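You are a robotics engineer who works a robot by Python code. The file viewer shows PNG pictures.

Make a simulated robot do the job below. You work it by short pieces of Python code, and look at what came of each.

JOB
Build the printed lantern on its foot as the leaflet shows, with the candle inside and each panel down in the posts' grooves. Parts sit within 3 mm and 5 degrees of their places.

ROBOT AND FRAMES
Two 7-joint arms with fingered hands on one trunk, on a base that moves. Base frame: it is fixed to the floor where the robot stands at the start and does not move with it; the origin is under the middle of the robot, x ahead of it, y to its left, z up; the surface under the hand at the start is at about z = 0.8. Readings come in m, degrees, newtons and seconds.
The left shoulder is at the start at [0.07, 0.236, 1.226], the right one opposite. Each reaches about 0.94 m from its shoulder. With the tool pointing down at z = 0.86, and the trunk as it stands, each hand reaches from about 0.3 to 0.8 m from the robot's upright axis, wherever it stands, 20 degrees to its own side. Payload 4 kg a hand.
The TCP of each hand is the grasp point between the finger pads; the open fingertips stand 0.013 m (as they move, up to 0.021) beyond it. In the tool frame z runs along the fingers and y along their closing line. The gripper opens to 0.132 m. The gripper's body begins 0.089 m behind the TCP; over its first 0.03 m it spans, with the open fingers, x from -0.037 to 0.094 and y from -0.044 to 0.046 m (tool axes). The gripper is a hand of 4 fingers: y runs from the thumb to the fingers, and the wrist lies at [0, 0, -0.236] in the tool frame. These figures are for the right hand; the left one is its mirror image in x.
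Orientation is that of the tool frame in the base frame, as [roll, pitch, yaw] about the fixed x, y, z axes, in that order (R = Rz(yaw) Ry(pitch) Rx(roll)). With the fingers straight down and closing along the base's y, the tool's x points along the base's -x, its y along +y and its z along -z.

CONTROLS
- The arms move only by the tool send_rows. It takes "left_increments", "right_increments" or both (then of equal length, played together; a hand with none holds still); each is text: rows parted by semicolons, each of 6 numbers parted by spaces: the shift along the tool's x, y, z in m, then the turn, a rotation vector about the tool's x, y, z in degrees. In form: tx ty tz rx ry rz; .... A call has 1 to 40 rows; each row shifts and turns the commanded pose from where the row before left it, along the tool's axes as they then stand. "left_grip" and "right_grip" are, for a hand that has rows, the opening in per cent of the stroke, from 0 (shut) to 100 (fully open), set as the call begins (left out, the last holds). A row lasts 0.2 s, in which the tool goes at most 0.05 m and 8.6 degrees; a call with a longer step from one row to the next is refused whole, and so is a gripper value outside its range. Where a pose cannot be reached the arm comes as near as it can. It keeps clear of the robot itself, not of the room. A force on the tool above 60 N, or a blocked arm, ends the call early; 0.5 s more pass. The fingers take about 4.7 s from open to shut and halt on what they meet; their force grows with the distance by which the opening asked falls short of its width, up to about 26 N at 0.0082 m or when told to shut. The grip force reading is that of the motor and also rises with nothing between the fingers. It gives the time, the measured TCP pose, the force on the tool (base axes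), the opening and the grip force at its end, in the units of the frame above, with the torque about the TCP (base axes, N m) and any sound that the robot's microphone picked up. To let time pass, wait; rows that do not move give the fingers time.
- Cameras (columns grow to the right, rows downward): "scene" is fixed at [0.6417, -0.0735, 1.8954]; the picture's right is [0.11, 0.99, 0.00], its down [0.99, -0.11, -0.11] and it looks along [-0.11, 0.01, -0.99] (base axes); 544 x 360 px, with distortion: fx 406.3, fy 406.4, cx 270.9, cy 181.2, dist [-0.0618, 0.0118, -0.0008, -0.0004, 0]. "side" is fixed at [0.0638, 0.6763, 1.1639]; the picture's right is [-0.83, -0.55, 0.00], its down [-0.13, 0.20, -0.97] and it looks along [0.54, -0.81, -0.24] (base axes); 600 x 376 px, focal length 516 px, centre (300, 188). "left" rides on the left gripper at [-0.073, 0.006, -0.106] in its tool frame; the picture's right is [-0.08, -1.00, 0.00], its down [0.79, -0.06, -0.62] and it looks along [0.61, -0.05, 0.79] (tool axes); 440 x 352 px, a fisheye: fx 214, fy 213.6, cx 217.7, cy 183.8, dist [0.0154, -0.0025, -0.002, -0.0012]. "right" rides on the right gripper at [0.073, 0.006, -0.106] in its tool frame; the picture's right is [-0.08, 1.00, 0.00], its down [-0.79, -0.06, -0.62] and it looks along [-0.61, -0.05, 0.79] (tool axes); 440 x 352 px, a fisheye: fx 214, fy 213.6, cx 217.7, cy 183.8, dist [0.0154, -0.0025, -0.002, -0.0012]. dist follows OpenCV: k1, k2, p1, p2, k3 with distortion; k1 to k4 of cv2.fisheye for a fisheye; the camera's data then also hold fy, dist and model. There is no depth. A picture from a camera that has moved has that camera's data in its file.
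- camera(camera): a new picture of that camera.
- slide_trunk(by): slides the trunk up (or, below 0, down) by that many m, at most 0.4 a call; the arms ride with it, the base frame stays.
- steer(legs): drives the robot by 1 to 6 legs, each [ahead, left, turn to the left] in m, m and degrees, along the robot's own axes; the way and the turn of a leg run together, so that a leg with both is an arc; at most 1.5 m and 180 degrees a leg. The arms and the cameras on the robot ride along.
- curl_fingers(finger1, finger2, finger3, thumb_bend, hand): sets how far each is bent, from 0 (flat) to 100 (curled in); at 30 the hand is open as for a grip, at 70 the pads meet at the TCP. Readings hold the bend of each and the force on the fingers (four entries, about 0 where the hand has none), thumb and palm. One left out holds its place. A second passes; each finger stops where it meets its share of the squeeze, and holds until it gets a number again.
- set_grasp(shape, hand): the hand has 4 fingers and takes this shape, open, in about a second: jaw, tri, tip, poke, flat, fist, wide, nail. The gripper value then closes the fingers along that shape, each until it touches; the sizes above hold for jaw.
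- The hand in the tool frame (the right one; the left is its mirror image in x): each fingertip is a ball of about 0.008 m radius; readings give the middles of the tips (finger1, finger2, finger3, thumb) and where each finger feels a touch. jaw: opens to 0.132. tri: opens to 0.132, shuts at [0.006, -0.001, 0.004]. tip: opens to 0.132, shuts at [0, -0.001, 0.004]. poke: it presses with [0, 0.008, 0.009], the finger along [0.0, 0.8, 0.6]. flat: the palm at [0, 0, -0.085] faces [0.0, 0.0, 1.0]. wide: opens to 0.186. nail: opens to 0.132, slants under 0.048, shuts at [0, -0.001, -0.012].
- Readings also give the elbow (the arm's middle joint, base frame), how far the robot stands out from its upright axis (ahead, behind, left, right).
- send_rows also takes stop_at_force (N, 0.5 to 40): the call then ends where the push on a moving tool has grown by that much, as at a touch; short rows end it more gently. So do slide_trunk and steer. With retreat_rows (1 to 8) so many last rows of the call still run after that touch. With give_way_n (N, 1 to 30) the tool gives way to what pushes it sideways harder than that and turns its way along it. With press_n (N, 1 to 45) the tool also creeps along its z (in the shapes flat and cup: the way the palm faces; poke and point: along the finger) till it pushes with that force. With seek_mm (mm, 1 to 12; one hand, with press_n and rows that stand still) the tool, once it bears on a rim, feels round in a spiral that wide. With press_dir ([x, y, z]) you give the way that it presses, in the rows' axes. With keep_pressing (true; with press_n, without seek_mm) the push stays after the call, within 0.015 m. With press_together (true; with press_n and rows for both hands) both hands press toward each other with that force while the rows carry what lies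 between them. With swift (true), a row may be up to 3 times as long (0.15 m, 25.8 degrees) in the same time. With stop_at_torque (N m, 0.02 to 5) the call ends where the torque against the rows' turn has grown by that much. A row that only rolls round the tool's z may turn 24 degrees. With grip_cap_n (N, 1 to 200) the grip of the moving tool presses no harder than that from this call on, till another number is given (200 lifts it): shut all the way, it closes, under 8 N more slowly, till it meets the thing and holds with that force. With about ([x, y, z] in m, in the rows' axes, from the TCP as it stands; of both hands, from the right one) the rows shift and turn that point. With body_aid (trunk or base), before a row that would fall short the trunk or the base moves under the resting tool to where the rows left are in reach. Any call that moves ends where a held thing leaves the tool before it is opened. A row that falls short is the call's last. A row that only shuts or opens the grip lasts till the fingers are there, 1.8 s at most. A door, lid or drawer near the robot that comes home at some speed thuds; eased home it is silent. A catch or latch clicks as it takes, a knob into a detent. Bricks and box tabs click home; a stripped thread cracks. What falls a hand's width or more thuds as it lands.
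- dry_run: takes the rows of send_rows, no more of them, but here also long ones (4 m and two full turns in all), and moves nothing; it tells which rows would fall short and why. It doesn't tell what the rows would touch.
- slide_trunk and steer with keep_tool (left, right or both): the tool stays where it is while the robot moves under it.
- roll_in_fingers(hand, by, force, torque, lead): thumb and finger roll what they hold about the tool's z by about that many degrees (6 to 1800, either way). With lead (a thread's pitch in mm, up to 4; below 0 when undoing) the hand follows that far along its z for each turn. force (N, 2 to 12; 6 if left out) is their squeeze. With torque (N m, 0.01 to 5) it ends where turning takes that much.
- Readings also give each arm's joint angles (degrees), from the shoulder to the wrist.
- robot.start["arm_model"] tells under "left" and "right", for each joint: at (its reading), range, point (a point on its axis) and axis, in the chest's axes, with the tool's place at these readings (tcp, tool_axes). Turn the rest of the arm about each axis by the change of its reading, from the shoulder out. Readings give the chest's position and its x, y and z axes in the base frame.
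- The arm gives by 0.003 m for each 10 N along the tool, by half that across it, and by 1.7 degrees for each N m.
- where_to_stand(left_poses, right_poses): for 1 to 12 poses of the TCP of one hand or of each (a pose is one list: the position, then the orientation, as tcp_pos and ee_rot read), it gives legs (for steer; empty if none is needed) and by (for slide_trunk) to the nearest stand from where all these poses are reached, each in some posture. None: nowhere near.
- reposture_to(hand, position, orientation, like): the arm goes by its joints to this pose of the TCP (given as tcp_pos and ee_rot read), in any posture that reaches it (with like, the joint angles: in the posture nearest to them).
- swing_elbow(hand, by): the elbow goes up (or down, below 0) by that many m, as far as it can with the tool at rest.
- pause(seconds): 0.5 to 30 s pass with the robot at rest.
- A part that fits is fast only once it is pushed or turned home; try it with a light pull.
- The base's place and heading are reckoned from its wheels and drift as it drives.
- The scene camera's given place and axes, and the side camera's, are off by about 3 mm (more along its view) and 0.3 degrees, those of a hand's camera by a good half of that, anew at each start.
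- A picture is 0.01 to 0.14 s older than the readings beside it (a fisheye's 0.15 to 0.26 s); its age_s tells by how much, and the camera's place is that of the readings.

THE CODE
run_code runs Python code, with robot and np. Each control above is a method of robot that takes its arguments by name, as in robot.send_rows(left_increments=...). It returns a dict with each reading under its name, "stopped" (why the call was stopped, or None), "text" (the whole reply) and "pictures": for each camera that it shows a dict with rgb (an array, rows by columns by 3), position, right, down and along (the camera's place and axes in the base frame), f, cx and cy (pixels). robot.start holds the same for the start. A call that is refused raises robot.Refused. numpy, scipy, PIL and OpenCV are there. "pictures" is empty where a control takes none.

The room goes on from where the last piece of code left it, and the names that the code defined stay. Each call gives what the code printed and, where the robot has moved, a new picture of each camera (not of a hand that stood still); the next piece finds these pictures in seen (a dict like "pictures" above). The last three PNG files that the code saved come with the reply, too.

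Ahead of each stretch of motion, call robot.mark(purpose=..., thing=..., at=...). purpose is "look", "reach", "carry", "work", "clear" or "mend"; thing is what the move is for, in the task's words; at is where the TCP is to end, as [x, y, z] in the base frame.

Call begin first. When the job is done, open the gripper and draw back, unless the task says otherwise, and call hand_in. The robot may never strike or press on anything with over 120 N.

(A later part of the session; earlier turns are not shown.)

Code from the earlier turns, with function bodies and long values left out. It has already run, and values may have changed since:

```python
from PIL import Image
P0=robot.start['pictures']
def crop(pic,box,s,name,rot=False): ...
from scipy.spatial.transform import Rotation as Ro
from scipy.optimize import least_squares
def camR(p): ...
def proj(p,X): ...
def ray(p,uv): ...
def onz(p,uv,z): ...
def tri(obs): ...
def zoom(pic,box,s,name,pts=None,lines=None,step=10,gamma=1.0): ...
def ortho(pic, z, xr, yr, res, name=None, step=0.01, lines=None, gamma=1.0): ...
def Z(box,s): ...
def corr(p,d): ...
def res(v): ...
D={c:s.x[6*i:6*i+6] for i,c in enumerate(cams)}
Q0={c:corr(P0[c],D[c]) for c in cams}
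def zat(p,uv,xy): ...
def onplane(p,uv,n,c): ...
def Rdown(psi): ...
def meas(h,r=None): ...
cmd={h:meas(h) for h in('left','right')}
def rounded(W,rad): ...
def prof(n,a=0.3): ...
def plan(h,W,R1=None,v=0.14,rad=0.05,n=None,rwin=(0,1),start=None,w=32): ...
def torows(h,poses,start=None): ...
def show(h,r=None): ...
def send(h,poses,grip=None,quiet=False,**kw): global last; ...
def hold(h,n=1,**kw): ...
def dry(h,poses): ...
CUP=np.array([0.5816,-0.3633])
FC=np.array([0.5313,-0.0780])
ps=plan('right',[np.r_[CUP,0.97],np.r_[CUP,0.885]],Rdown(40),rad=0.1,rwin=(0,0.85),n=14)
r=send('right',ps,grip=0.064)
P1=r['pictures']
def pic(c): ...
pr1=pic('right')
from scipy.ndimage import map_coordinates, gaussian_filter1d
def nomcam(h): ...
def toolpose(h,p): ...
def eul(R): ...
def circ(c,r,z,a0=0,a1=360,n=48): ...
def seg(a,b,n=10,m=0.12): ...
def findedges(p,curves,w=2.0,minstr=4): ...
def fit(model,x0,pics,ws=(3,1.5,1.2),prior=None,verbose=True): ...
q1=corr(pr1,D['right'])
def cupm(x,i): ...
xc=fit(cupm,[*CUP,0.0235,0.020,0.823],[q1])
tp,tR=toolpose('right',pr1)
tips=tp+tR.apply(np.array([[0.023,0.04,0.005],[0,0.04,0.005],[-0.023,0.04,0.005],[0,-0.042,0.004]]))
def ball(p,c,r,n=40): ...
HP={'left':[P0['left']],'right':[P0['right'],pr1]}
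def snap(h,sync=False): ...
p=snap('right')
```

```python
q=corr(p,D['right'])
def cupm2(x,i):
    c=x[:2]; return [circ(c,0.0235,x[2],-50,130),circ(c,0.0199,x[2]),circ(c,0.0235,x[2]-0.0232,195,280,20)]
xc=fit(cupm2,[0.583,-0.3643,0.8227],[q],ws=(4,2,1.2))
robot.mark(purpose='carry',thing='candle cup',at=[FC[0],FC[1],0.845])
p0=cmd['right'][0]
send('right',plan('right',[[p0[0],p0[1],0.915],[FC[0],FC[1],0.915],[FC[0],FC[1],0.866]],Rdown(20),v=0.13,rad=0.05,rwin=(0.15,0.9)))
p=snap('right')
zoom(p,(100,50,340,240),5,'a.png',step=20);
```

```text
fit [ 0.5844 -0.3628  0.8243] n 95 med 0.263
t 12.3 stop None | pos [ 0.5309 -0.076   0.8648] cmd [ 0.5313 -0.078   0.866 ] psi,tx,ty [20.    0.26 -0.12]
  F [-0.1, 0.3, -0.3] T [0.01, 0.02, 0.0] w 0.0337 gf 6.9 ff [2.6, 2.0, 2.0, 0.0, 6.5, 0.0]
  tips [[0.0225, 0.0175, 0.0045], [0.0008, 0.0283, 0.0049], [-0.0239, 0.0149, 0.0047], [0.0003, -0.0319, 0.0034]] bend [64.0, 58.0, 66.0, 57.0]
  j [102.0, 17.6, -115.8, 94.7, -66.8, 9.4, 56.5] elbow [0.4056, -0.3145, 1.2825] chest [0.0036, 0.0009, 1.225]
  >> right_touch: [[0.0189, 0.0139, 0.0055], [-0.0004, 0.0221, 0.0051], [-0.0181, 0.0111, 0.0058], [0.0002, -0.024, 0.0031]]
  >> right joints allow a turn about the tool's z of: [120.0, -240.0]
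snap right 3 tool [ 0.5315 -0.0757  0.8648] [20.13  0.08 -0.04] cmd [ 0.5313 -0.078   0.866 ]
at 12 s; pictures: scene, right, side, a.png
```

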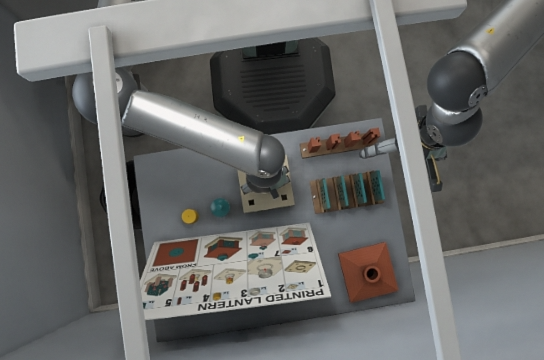

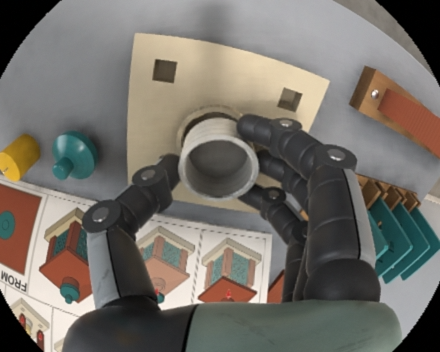

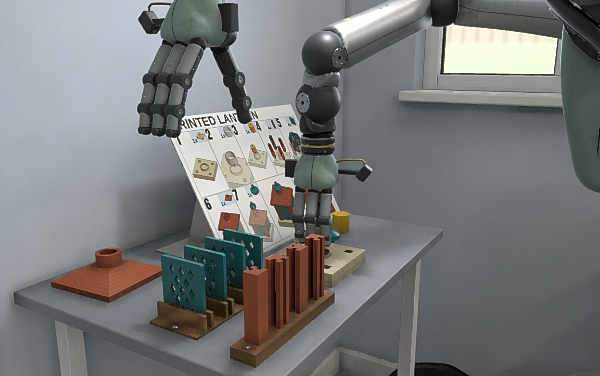

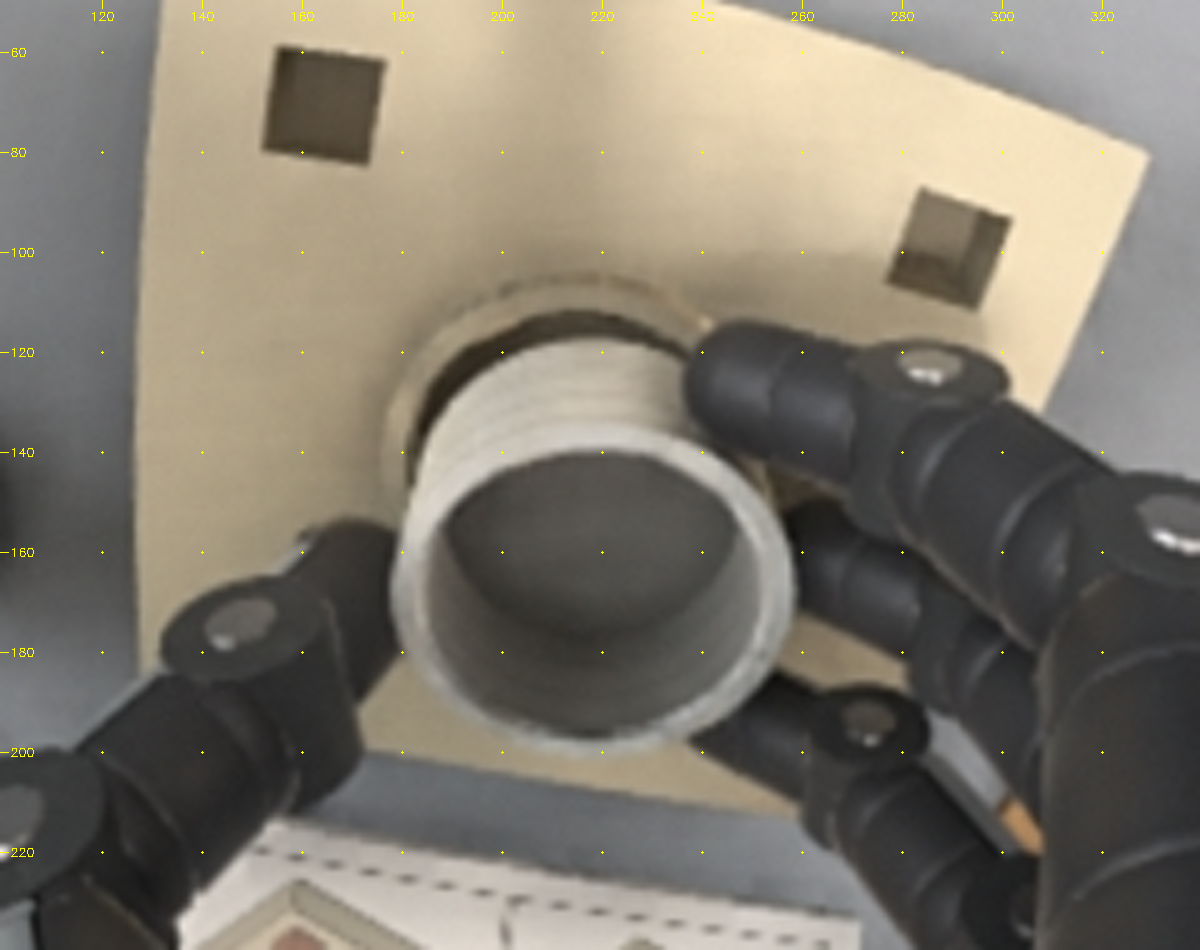

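```python
def R2(a):
    a=np.radians(a); return np.array([[np.cos(a),-np.sin(a),0],[np.sin(a),np.cos(a),0],[0,0,1]])
def sq(c,h,z=0,n=6,m=0.2):
    P=[[c[0]+a*h,c[1]+b*h,z] for a,b in((1,1),(-1,1),(-1,-1),(1,-1),(1,1))]
    return [seg(P[i],P[i+1],n,m) for i in range(4)]   # +y, -x, -y, +x
def tf(Cs,c,a): return [np.array(C)@R2(a).T+np.array(c) for C in Cs]
q=corr(p,D['right'])
def fm(x,i):
    H=0.068; s,h=x[4],x[5]
    Cs=[seg([-H,H,0],[-H,-H,0],30,0.03),seg([-H,-H,0],[0.03,-H,0],20,0.03),seg([-H,H,0],[-0.02,H,0],12,0.05),seg([H,-0.03,0],[H,-0.015,0],6),seg([H,0.035,0],[H,0.06,0],6)]
    Cs+=sq((-s,-s),h)+sq((-s,s),h)
    return tf(Cs,x[:3],x[3])
xf=fit(fm,[*FC,0.823,2.7,0.044,0.007],[q],ws=(5,2,1.2))
zoom(q,(100,20,340,240),5,'a.png',step=20,lines=fm(xf,0));
def cupm3(x,i):
    R=Ro.from_euler('xy',x[3:5],degrees=True)
    return [R.apply(C)+x[:3] for C in [circ((0,0),x[5],0,-70,100),circ((0,0),x[6],0,90,300),circ((0,0),x[5],-0.0232,175,265,20)]]
xc=fit(cupm3,[0.5315,-0.0757,0.866,0,0,0.0235,0.0199],[q],ws=(4,2,1.2),prior=[1,1,1,1,1,0.0005,0.0005])
def ringm(x,i): return [circ(xf[:2],x[0],xf[2]+x[1],165,285,30)]
xr=fit(ringm,[0.025,0.005],[q])
zoom(q,(165,95,275,210),9,'b.png',lines=cupm3(xc,0)+ringm(xr,0));
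# foot size from the start pictures
def fm0(x,i):
    H,s,h=x[3:6]
    return tf(sq((0,0),H,0,20,0.05)+sum([sq((a*s,b*s),h,0,3,0.3) for a in(1,-1) for b in(1,-1)],[]),[x[0],x[1],0.823],x[2])
for c in('scene','right','left'): fit(fm0,[*FC,2.7,0.068,0.044,0.007],[Q0[c]],ws=(1.2,1))
```

```text
fit [ 0.533  -0.0772  0.8236  2.7463  0.0439  0.0075] n 120 med 0.102
fit [ 0.5421 -0.072   0.848   1.044   3.7314  0.0276  0.0229] n 108 med 0.235
fit [0.0242 0.0067] n 29 med 0.334
fit [ 0.5312 -0.0781  2.6302  0.0683  0.0441  0.0074] n 128 med 0.096
fit [ 0.5317 -0.0782  2.6953  0.0684  0.0442  0.0072] n 128 med 0.104
fit [ 0.531  -0.0778  2.611   0.0682  0.044   0.0069] n 128 med 0.095
at 12 s; pictures: a.png, b.png
```

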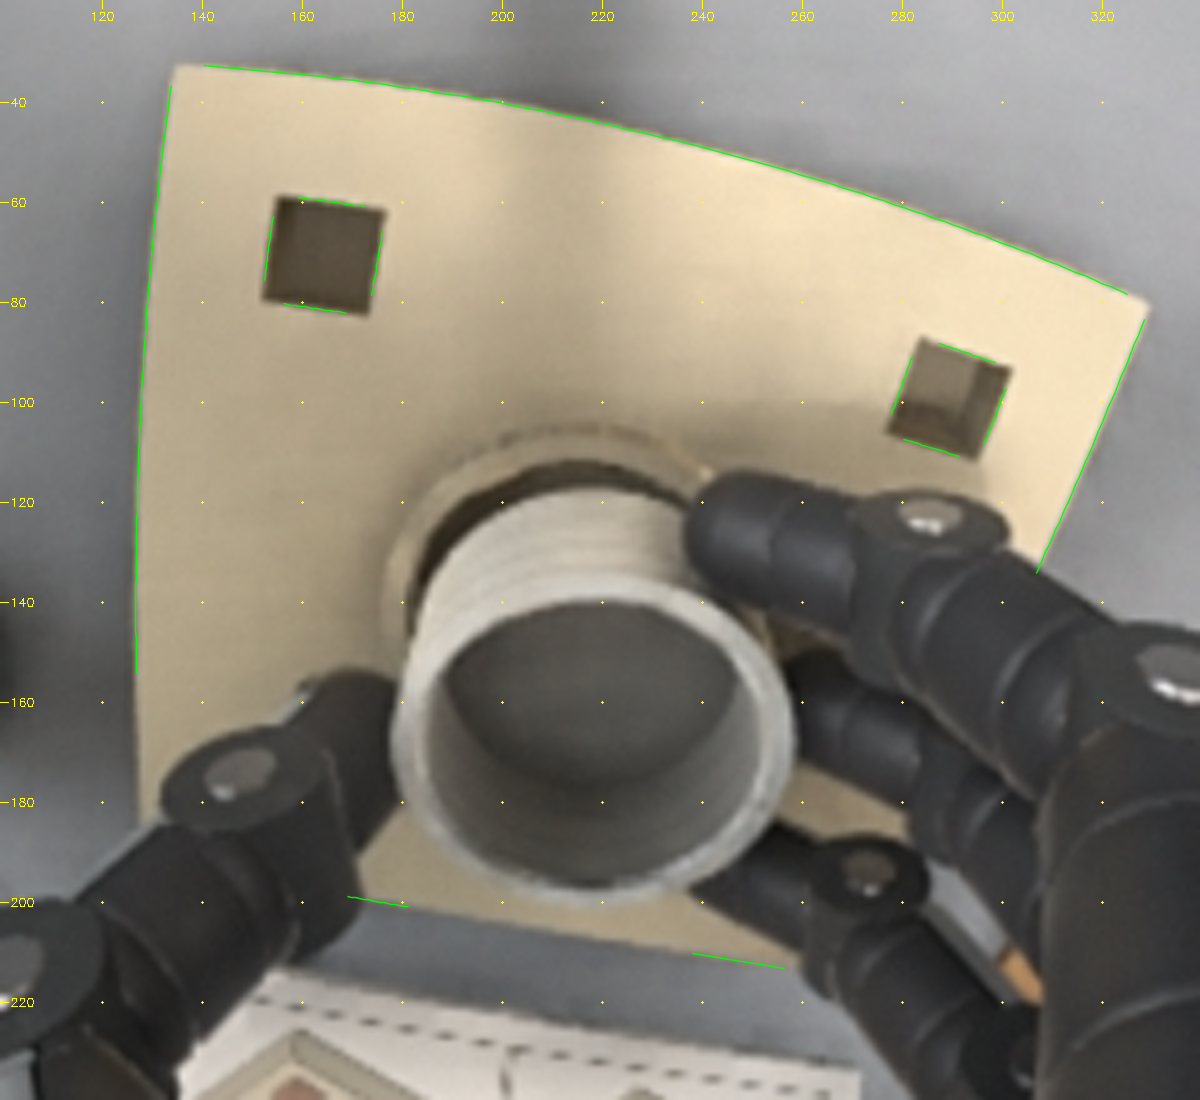

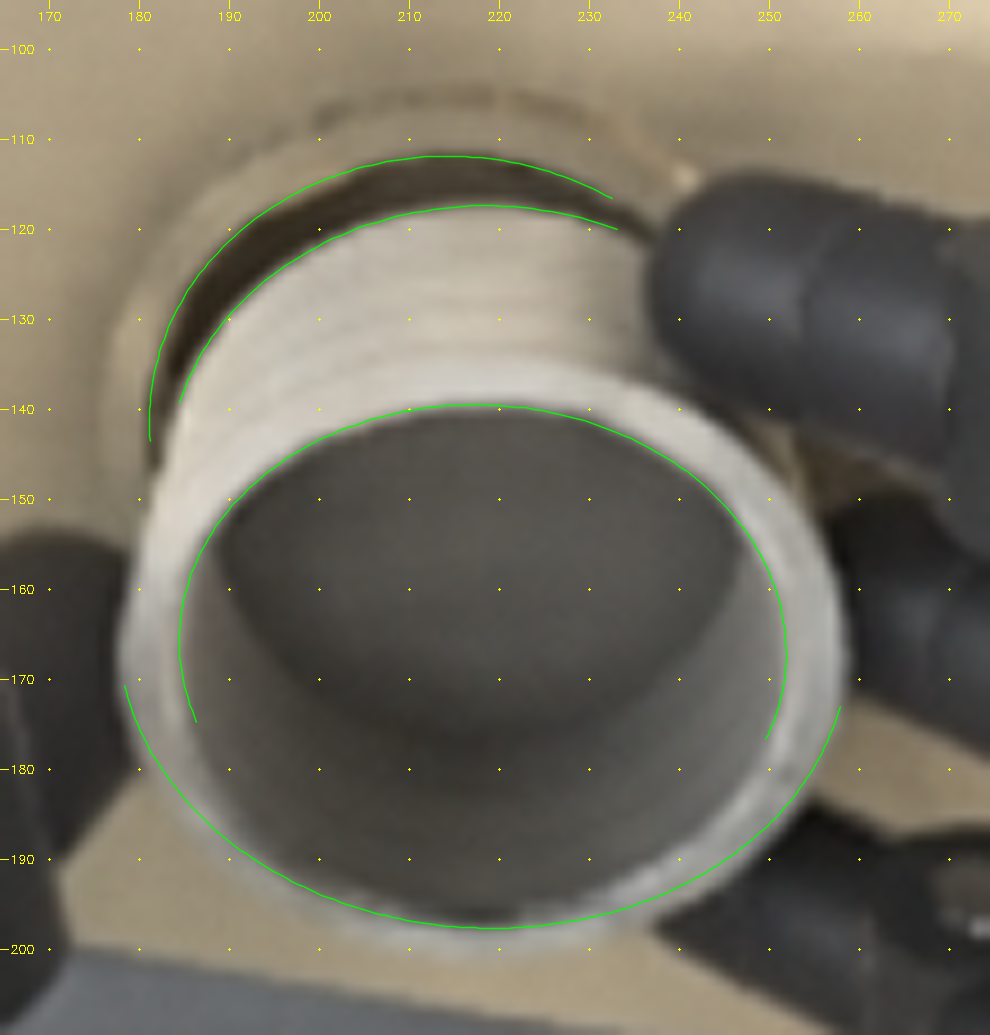

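```python
robot.mark(purpose='carry',thing='candle cup',at=[0.533,-0.0798,0.845])
send('right',plan('right',[[0.533,-0.0798,0.859],[0.533,-0.0798,0.8440]],v=0.02,rad=0.004),stop_at_force=3)
p=snap('right'); q=corr(p,D['right'])
zoom(q,(140,80,300,220),6,'a.png');
zoom(pic('side'),(280,200,380,290),9,'b.png',gamma=.8);
```

```text
t 13.9 stop stopped in row 6 (right hand): the force on the tool changed by as much as was asked; the commanded pose now lies on the row's line, as far along as the tool got | pos [ 0.5334 -0.078   0.852 ] cmd [ 0.5334 -0.078   0.852 ] psi,tx,ty [20.1   0.13 -0.06]
  F [0.3, 1.4, 0.3] T [-0.01, 0.03, -0.01] w 0.0344 gf 8.3 ff [3.6, 2.5, 3.5, 0.0, 8.2, 0.1]
  tips [[0.0225, 0.0175, 0.0045], [0.0008, 0.0283, 0.0049], [-0.0239, 0.0149, 0.0047], [0.0004, -0.0291, 0.0025]] bend [64.0, 58.0, 66.0, 57.0]
  j [100.5, 17.6, -116.4, 93.6, -66.0, 8.4, 55.5] elbow [0.4076, -0.3133, 1.2739] chest [0.0035, 0.0009, 1.2249]
  >> right_touch: [[0.0197, 0.014, 0.0051], [-0.0003, 0.0215, 0.005], [-0.0198, 0.0108, 0.0042], [0.0007, -0.0225, 0.0037]]
  >> right joints allow a turn about the tool's z of: [120.0, -240.0]
  >> stopped in row 6 (right hand): the force on the tool changed by as much as was asked; the commanded pose now lies on the row's line, as far along as the tool got
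snap right 4 tool [ 0.5321 -0.0787  0.8517] [20.12  0.18 -0.04] cmd [ 0.5334 -0.078   0.852 ]
at 14 s; pictures: scene, right, side, a.png, b.png
```

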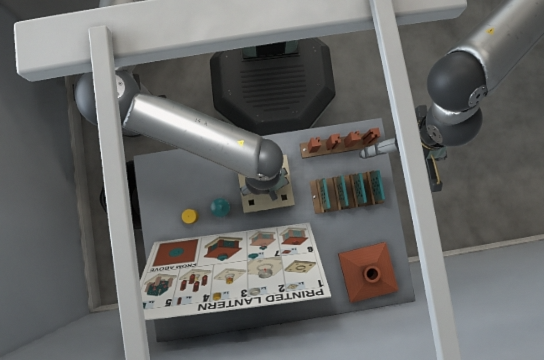

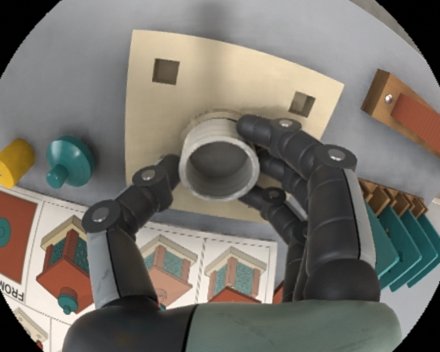

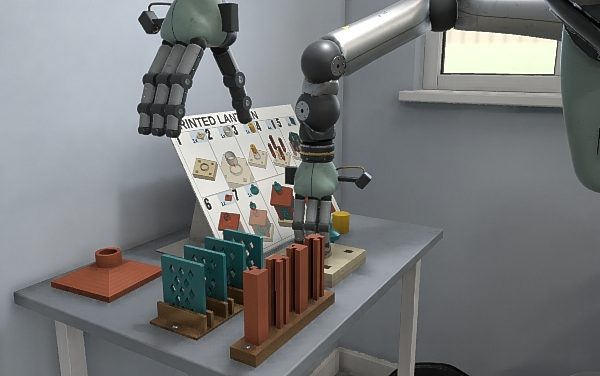

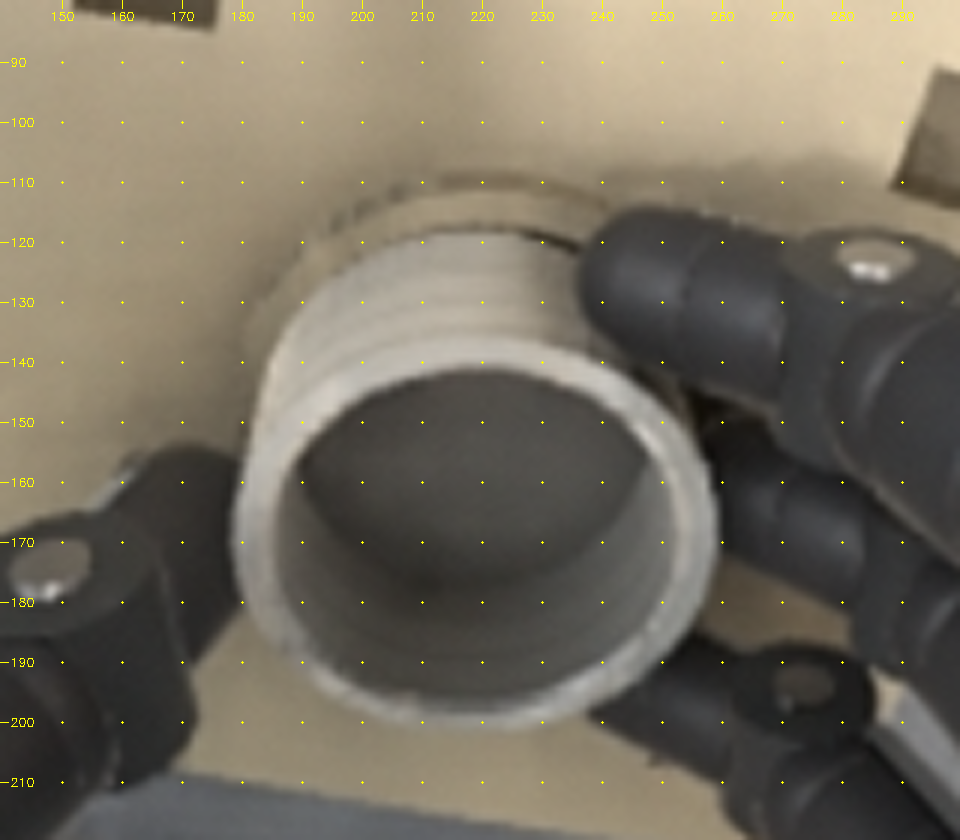

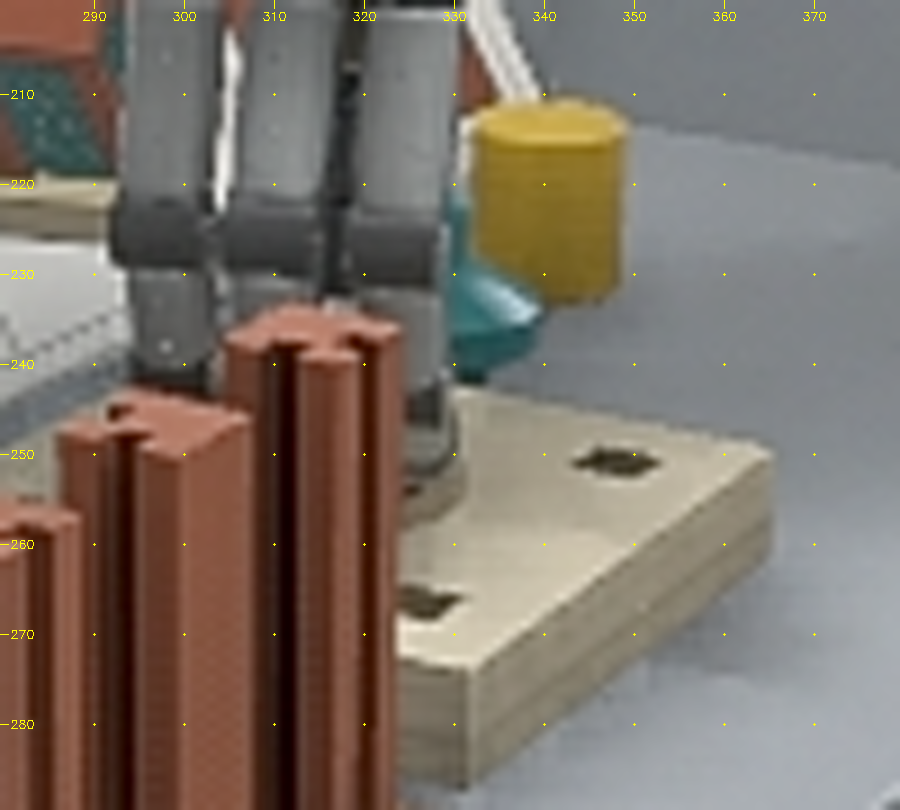

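```python
def fm(x,i):
    H=0.0681; s,h=0.044,0.0075
    Cs=[seg([-H,H,0],[-H,-H,0],30,0.03),seg([-H,-H,0],[0.03,-H,0],20,0.03),seg([-H,H,0],[-0.02,H,0],12,0.05),seg([H,-0.03,0],[H,0.06,0],16)]
    Cs+=sq((-s,-s),h)+sq((-s,s),h)
    return tf(Cs,x[:3],x[3])
for i in(3,4):
    pp=HP['right'][i]; q=corr(pp,D['right'])
    xf=fit(fm,[*FC,0.823,2.7],[q],ws=(5,2,1.2)); t,R=toolpose('right',pp)
    print('foot-tool',xf[:3]-t, 'in tool',R.inv().apply(xf[:3]-t))
def rm(x,i): return [circ(xf[:2],0.0245,xf[2]+0.006),circ(xf[:2],0.0285,xf[2]+0.006,120,300),circ(xf[:2],0.0285,xf[2],160,240)]
def cm(x,i):
    c=x[:2]; return [circ(c,0.0235,x[2],-90,110),circ(c,0.0195,x[2],140,260)]
xc=fit(cm,t+[0,0,0.0015],[q]); print('cup-foot',xc-xf[:3])
zoom(q,(165,95,275,210),9,'b.png',lines=rm(0,0)+cm(xc,0));
```

```text
fit [ 0.5331 -0.0772  0.8234  2.7421] n 126 med 0.102
foot-tool [ 0.0016 -0.0015 -0.0414] in tool [-0.0009 -0.002   0.0414]
fit [ 0.5313 -0.0767  0.8243  2.7028] n 126 med 0.098
foot-tool [-0.0008  0.002  -0.0274] in tool [0.0001 0.0021 0.0274]
fit [ 0.5317 -0.0778  0.8541] n 92 med 0.205
cup-foot [ 0.0004 -0.0011  0.0299]
at 14 s; pictures: b.png
```

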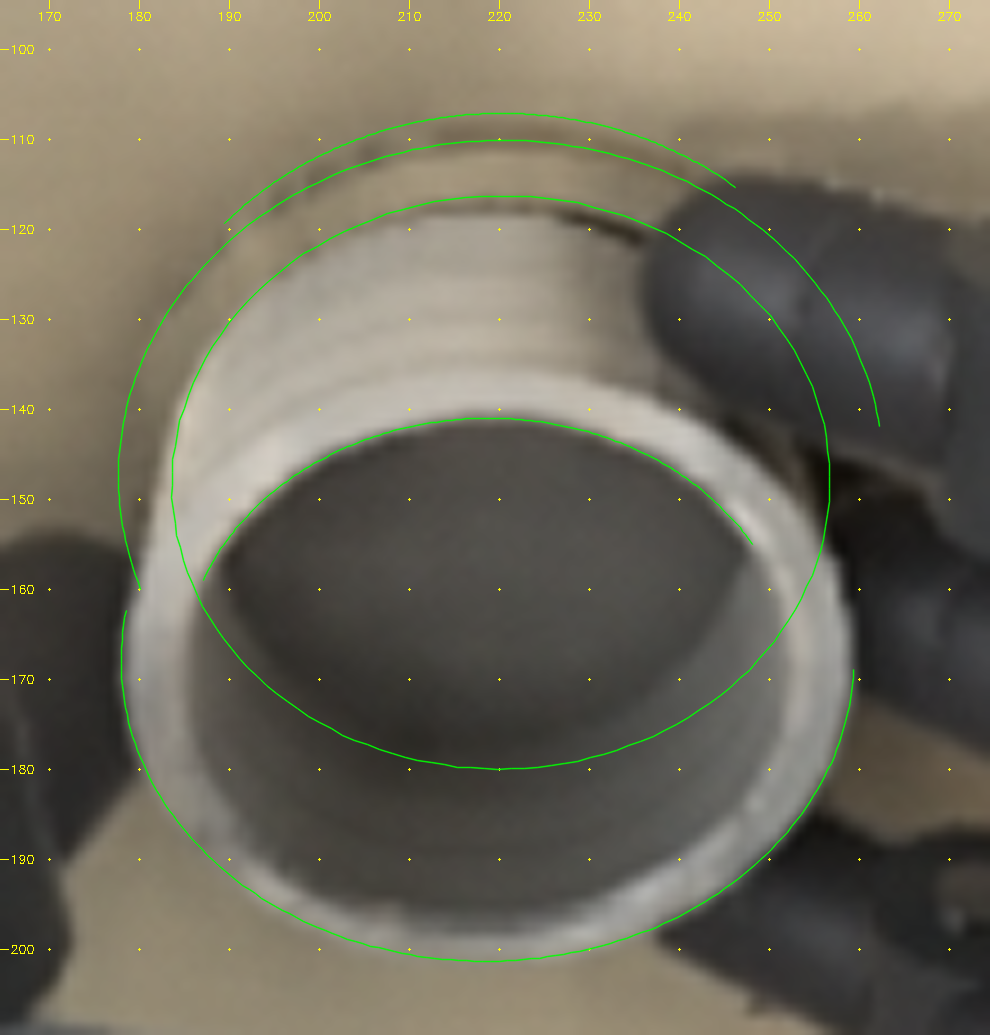

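```python
c=cmd['right'][0].copy(); R=cmd['right'][1]
d=np.array([-0.0005,0.0016,0])
robot.mark(purpose='carry',thing='candle cup',at=(c+d+[0,0,-0.007]).tolist())
send('right',[(c+d*.6,R),(c+d+[0,0,-.0005],R)]+[(c+d+[0,0,-z],R) for z in(.002,.004,.006,.0075,.0085)],stop_at_force=4)
p=snap('right'); q=corr(p,D['right']); t,R=toolpose('right',p)
xf=fit(fm,[*FC,0.823,2.7],[q],ws=(5,2,1.2)); xc=fit(cm,t+[0,0,0.0015],[q]); print('cup-foot',xc-xf[:3],'foot-tool',xf[:3]-t)
zoom(q,(165,95,275,210),7,'b.png');
```

```text
t 15.5 stop stopped in row 6 (right hand): the force on the tool changed by as much as was asked; the commanded pose now lies on the row's line, as far along as the tool got | pos [ 0.5332 -0.0769  0.8488] cmd [ 0.5332 -0.0769  0.8488] psi,tx,ty [20.1   0.13 -0.06]
  F [0.1, 0.5, -0.1] T [-0.02, -0.02, 0.01] w 0.0332 gf 10.0 ff [3.9, 2.7, 3.4, 0.1, 9.0, 0.0]
  tips [[0.0225, 0.0175, 0.0045], [0.0008, 0.0283, 0.0049], [-0.0239, 0.0149, 0.0047], [0.0006, -0.031, 0.0049]] bend [64.0, 58.0, 66.0, 57.0]
  j [100.2, 17.2, -116.3, 93.3, -66.0, 8.2, 55.6] elbow [0.4089, -0.3124, 1.274] chest [0.0037, 0.0008, 1.2249]
  >> right_touch: [[0.0193, 0.0131, 0.0055], [0.0008, 0.0209, 0.0047], [-0.0186, 0.0109, 0.005], [-0.0002, -0.0241, 0.0039]]
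  >> right joints allow a turn about the tool's z of: [120.0, -240.0]
  >> stopped in row 6 (right hand): the force on the tool changed by as much as was asked; the commanded pose now lies on the row's line, as far along as the tool got
snap right 5 tool [ 0.533  -0.077   0.8493] [20.07  0.12 -0.07] cmd [ 0.5332 -0.0769  0.8488]
fit [ 0.5327 -0.0766  0.8232  2.6448] n 126 med 0.097
fit [ 0.5335 -0.0764  0.8511] n 93 med 0.19
cup-foot [0.0009 0.0003 0.0279] foot-tool [-0.0003  0.0003 -0.0261]
at 15 s; pictures: scene, side, b.png
```

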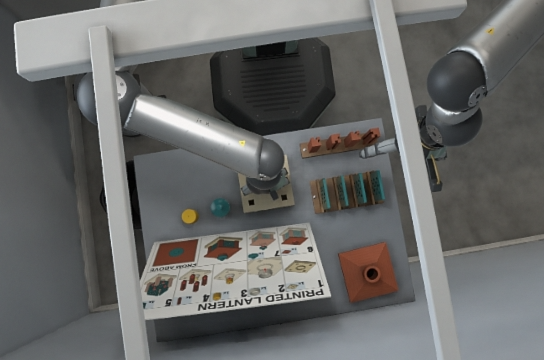

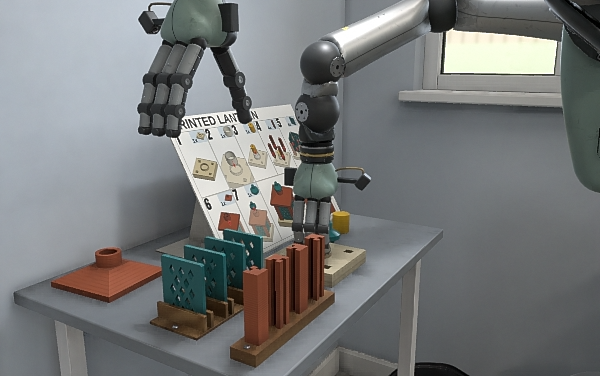

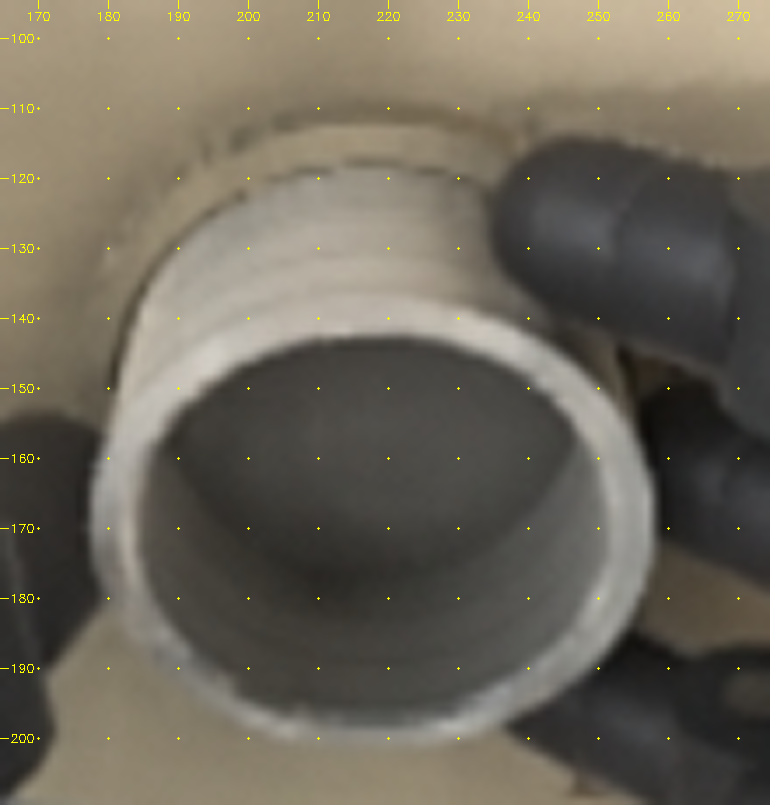

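```python
def intool(h,p,Dd=None):
    # picture with its camera expressed in a level frame at the TCP (axes as base when psi=0)
    pos,Rc=nomcam(h); M=np.diag([-1.,1,-1]); q=dict(p); q['position']=M@pos; q['right'],q['down'],q['along']=Rc@M
    return corr(q,D[h] if Dd is None else Dd)
def cupg(c,rot,g):
    R=Ro.from_euler('xy',rot,degrees=True)
    return [R.apply(C)+c for C in [circ((0,0),g[0],0,-100,100),circ((0,0),g[1],0,120,240),circ((0,0),g[0],-g[2],160,235,20),circ((0,0),g[1],-g[3],-50,50,20)]]
T=[intool('right',HP['right'][i]) for i in(2,3,4,5)]
g=fit(lambda x,i:cupg(x[:3],[0,0],[0.0235,*x[3:]]),[0,0,0.0015,0.0195,0.0235,0.021],[T[0]])
ims=[]
for q in T:
    x=fit(lambda x,i:cupg(x[:3],x[3:],[0.0235,*g[3:]]),[*g[:3],0,0],[q])
    ims.append(zoom(q,(170,102,268,207),6,None,lines=cupg(x[:3],x[3:],[0.0235,*g[3:]])))
Image.fromarray(np.vstack([np.hstack(ims[:2]),np.hstack(ims[2:])])).save('a.png')
zoom(pic('side'),(305,230,345,270),20,'b.png',gamma=.8);
```

```text
fit [0.0004 0.0004 0.0014 0.0202 0.0246 0.0209] n 121 med 0.106
fit [0.0003 0.0004 0.0015 0.5813 0.0218] n 120 med 0.111
fit [ 0.0001  0.0005  0.0016 -0.1142 -0.2624] n 125 med 0.15
fit [ 0.001   0.001   0.0017 -1.4613  0.5204] n 129 med 0.186
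fit [0.0014 0.0004 0.0014 0.91   2.2936] n 105 med 0.227
at 15 s; pictures: a.png, b.png
```

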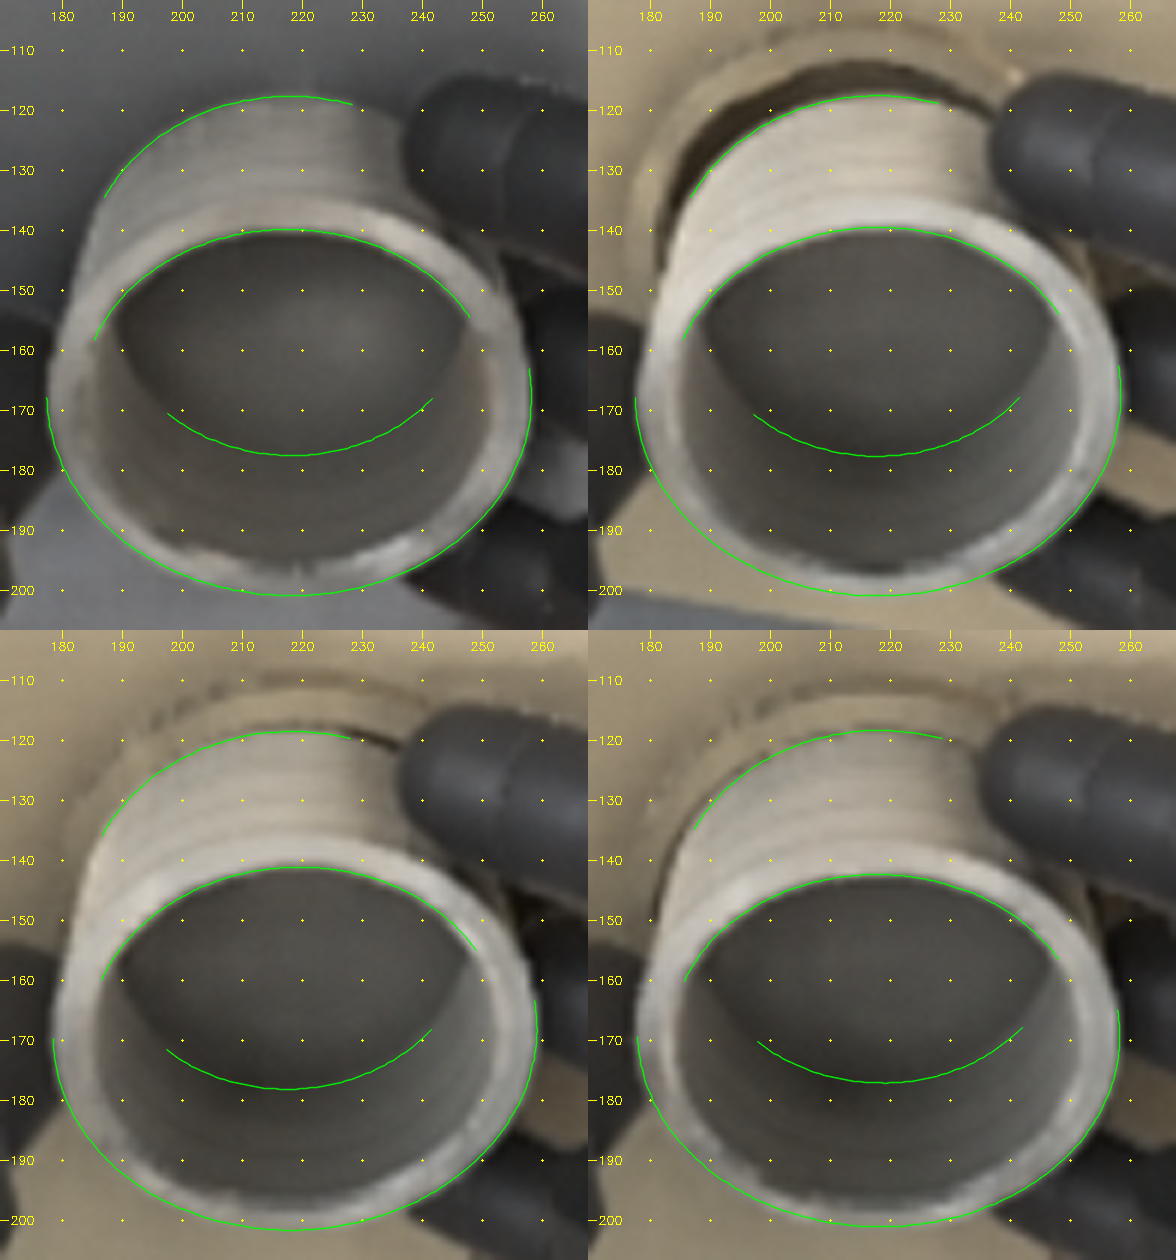

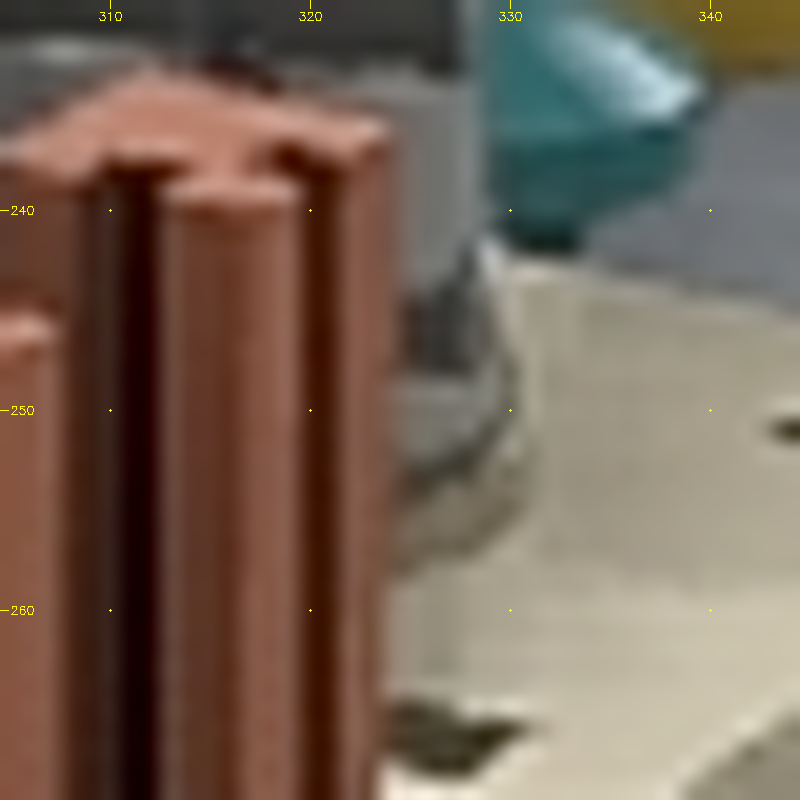

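```python
c=cmd['right'][0].copy(); R=cmd['right'][1]
d=np.array([0.0013,-0.0001,0])
robot.mark(purpose='work',thing='candle cup',at=(c+d+[0,0,-0.004]).tolist())
send('right',[(c+d*a,R) for a in(.4,.8,1,1,1,1)],press_n=3.5)
p=snap('right'); q=corr(p,D['right']); t,R=toolpose('right',p)
xf=fit(fm,[*FC,0.823,2.7],[q],ws=(5,2,1.2)); xc=fit(cm,t+[0,0,0.0015],[q]); print('cup-foot',xc-xf[:3],'foot-tool',xf[:3]-t)
x=fit(lambda x,i:cupg(x[:3],x[3:],[0.0235,*g[3:]]),[*g[:3],0,0],[intool('right',p)])
zoom(q,(165,95,275,210),7,'b.png');
```

```text
t 17.0 stop None | pos [ 0.5344 -0.0759  0.8468] cmd [ 0.5344 -0.0759  0.8468] psi,tx,ty [20.2   0.32  0.01]
  F [-0.3, -0.2, 2.5] T [0.01, 0.04, -0.03] w 0.0332 gf 9.5 ff [7.2, 2.7, 3.3, 0.0, 9.2, 0.0]
  tips [[0.024, 0.0162, 0.005], [0.0008, 0.0283, 0.0049], [-0.0239, 0.0149, 0.0047], [0.0006, -0.031, 0.0049]] bend [65.0, 58.0, 66.0, 57.0]
  j [99.9, 17.1, -116.4, 92.8, -65.8, 8.2, 55.2] elbow [0.4081, -0.3103, 1.2706] chest [0.0032, 0.0009, 1.2249]
  >> left_mean force: [0.01, -0.24, 0.07]
  >> right_mean force: [-0.3, 0.07, 3.81]
  >> right_touch: [[0.0203, 0.014, 0.008], [0.0004, 0.0208, 0.0048], [-0.0187, 0.0117, 0.0054], [0.0001, -0.024, 0.0041]]
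  >> right joints allow a turn about the tool's z of: [120.0, -240.0]
snap right 6 tool [ 0.5338 -0.0767  0.8469] [20.11  0.26  0.26] cmd [ 0.5344 -0.0759  0.8468]
fit [ 0.5328 -0.0773  0.8238  2.7089] n 126 med 0.103
fit [ 0.5344 -0.0763  0.8486] n 96 med 0.198
cup-foot [0.0016 0.001  0.0248] foot-tool [-0.0011 -0.0006 -0.023 ]
fit [0.0008 0.0001 0.0023 0.3966 2.2776] n 128 med 0.169
at 17 s; pictures: scene, side, b.png
```

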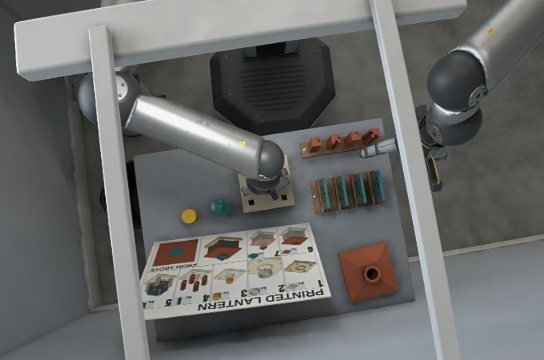

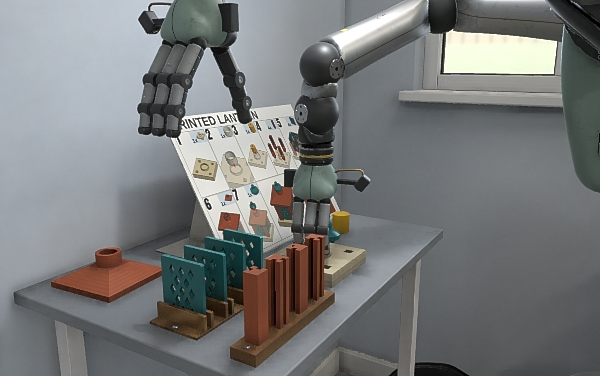

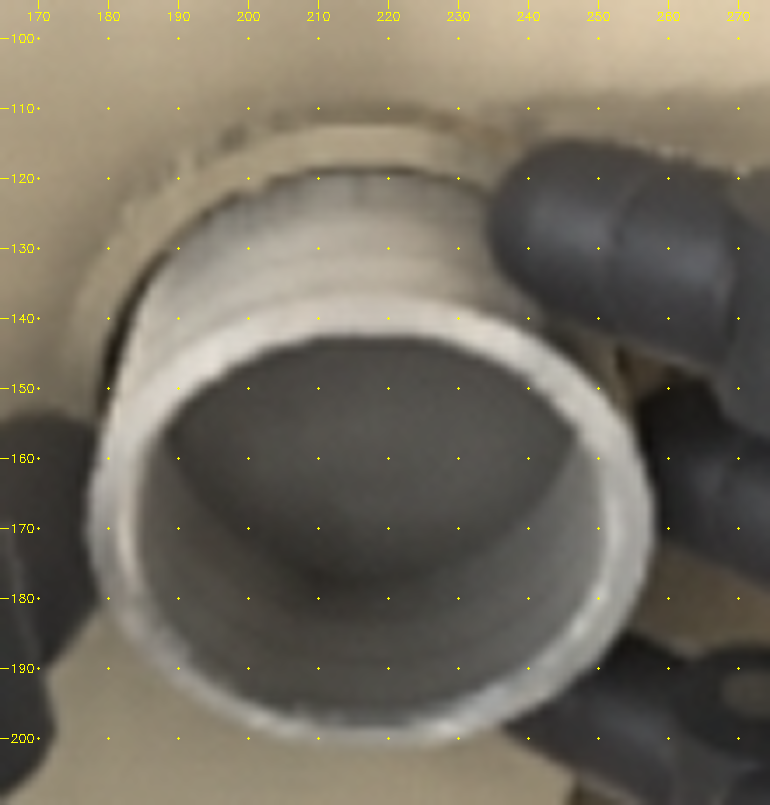

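```python
c=cmd['right'][0].copy()
robot.mark(purpose='clear',thing='candle cup',at=[c[0],c[1],0.89])
hold('right',1,grip=0.058,quiet=True)
robot.mark(purpose='reach',thing='candle',at=[0.5975,-0.2865,0.8365])
send('right',plan('right',[[c[0],c[1],0.91],[0.5975,-0.2865,0.91],[0.5975,-0.2865,0.865]],v=0.14,rad=0.045))
p=snap('right'); q=corr(p,D['right']); t,R=toolpose('right',p)
def canm(x,i): return [circ(x[:2],x[3],x[2],-80,120),circ(x[:2],x[3],0.7995,130,270,30)]
xk=fit(canm,[0.5975,-0.2865,0.838,0.019],[q],ws=(5,2,1.2)); print(xk[:3]-t)
zoom(q,(150,80,440,230),4,'a.png',step=20,lines=canm(xk,0));
zoom(pic('side'),(290,200,380,290),9,'b.png',gamma=.8);
```

```text
t 21.9 stop None | pos [ 0.5971 -0.2878  0.8634] cmd [ 0.5975 -0.2865  0.865 ] psi,tx,ty [20.   -0.19 -0.07]
  F [-0.3, -0.2, 0.3] T [0.04, 0.0, 0.01] w 0.0583 gf 0.0 ff [0.0, 0.0, 0.1, 0.0, 0.1, 0.1]
  tips [[0.0231, 0.0368, 0.0052], [0.0002, 0.0363, 0.0051], [-0.023, 0.0371, 0.005], [-0.0005, -0.0389, 0.0036]] bend [52.0, 52.0, 52.0, 52.0]
  j [104.9, 36.0, -124.9, 83.6, -65.3, 14.5, 27.1] elbow [0.3612, -0.4174, 1.2854] chest [0.0051, 0.001, 1.2256]
  >> right joints allow a turn about the tool's z of: [150.0, -210.0]
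snap right 7 tool [ 0.5961 -0.2893  0.8649] [20.03 -0.17  0.06] cmd [ 0.5975 -0.2865  0.865 ]
fit [ 0.5976 -0.2846  0.8391  0.0189] n 78 med 0.083
[ 0.0015  0.0046 -0.0257]
at 22 s; pictures: scene, right, side, a.png, b.png
```

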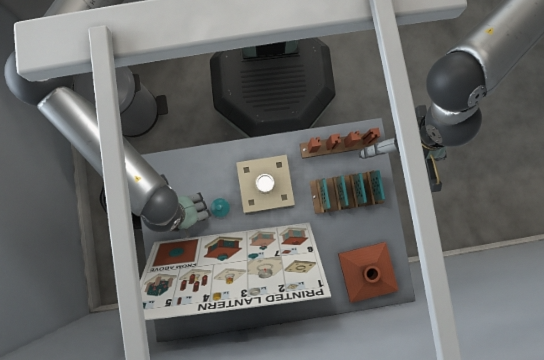

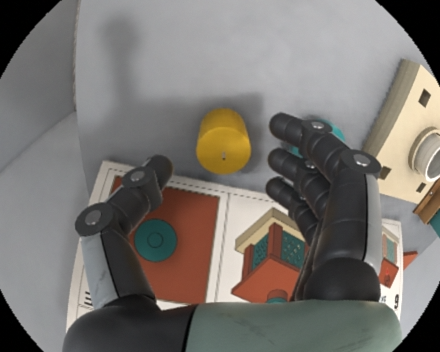

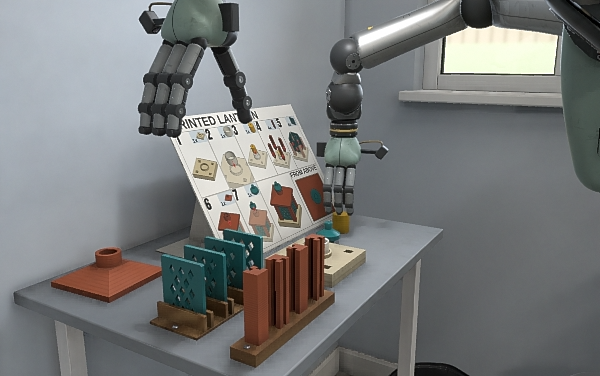

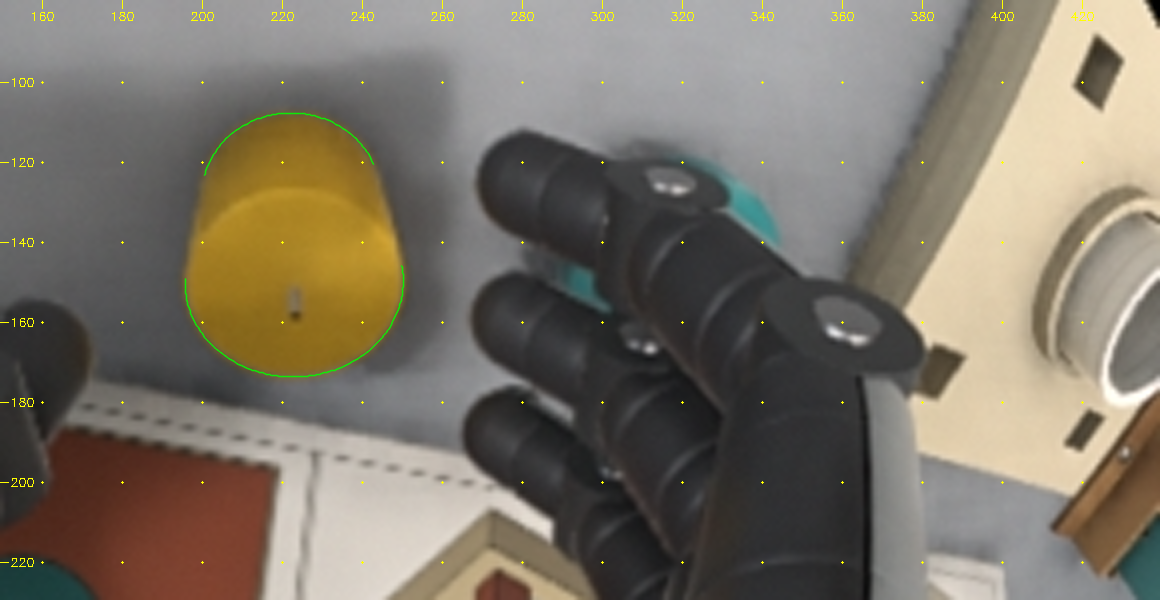

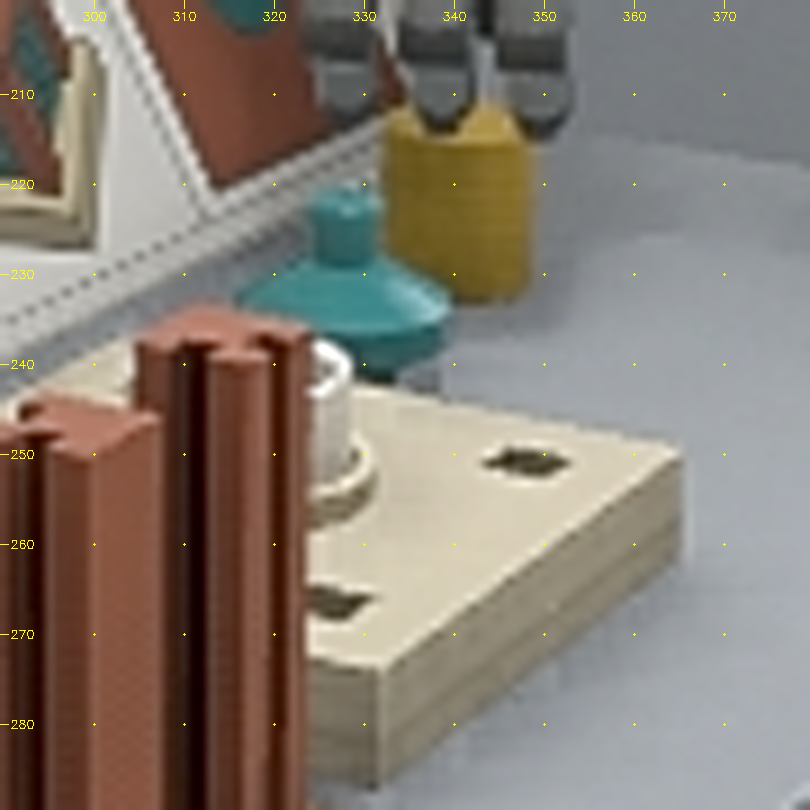

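```python
robot.mark(purpose='reach',thing='candle',at=[0.598,-0.2843,0.8365])
send('right',plan('right',[[0.598,-0.2843,0.852],[0.598,-0.2843,0.8365]],v=0.04,rad=0.01),quiet=True)
hold('right',1,grip=0.0,grip_cap_n=10)
p=snap('right'); q=corr(p,D['right']); t,R=toolpose('right',p)
zoom(q,(160,90,280,210),6,'a.png');
```

```text
t 25.8 stop None | pos [ 0.5974 -0.285   0.8357] cmd [ 0.598  -0.2843  0.8365] psi,tx,ty [20.   -0.19 -0.07]
  F [0.3, -0.4, 0.3] T [-0.01, -0.01, 0.0] w 0.0221 gf 7.5 ff [1.5, 2.5, 3.2, 0.0, 6.8, 0.0]
  tips [[0.0229, 0.0082, 0.0046], [-0.0002, 0.0244, 0.0056], [-0.0231, 0.0097, 0.0063], [0.0002, -0.0269, 0.0045]] bend [70.0, 60.0, 69.0, 60.0]
  j [101.4, 35.1, -125.0, 82.0, -63.1, 12.8, 27.1] elbow [0.3672, -0.4146, 1.2687] chest [0.0051, 0.001, 1.2256]
  >> left_mean force: [-0.04, 0.11, 0.11]
  >> right_mean force: [0.19, -0.01, 0.01]
  >> right_touch: [[0.0167, 0.0064, 0.0049], [0.0002, 0.0174, 0.006], [-0.0182, 0.0073, 0.0065], [-0.0004, -0.0197, 0.004]]
  >> right joints allow a turn about the tool's z of: [150.0, -210.0]
snap right 8 tool [ 0.5961 -0.2844  0.835 ] [20.   -0.2   0.08] cmd [ 0.598  -0.2843  0.8365]
at 26 s; pictures: scene, right, side, a.png
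```

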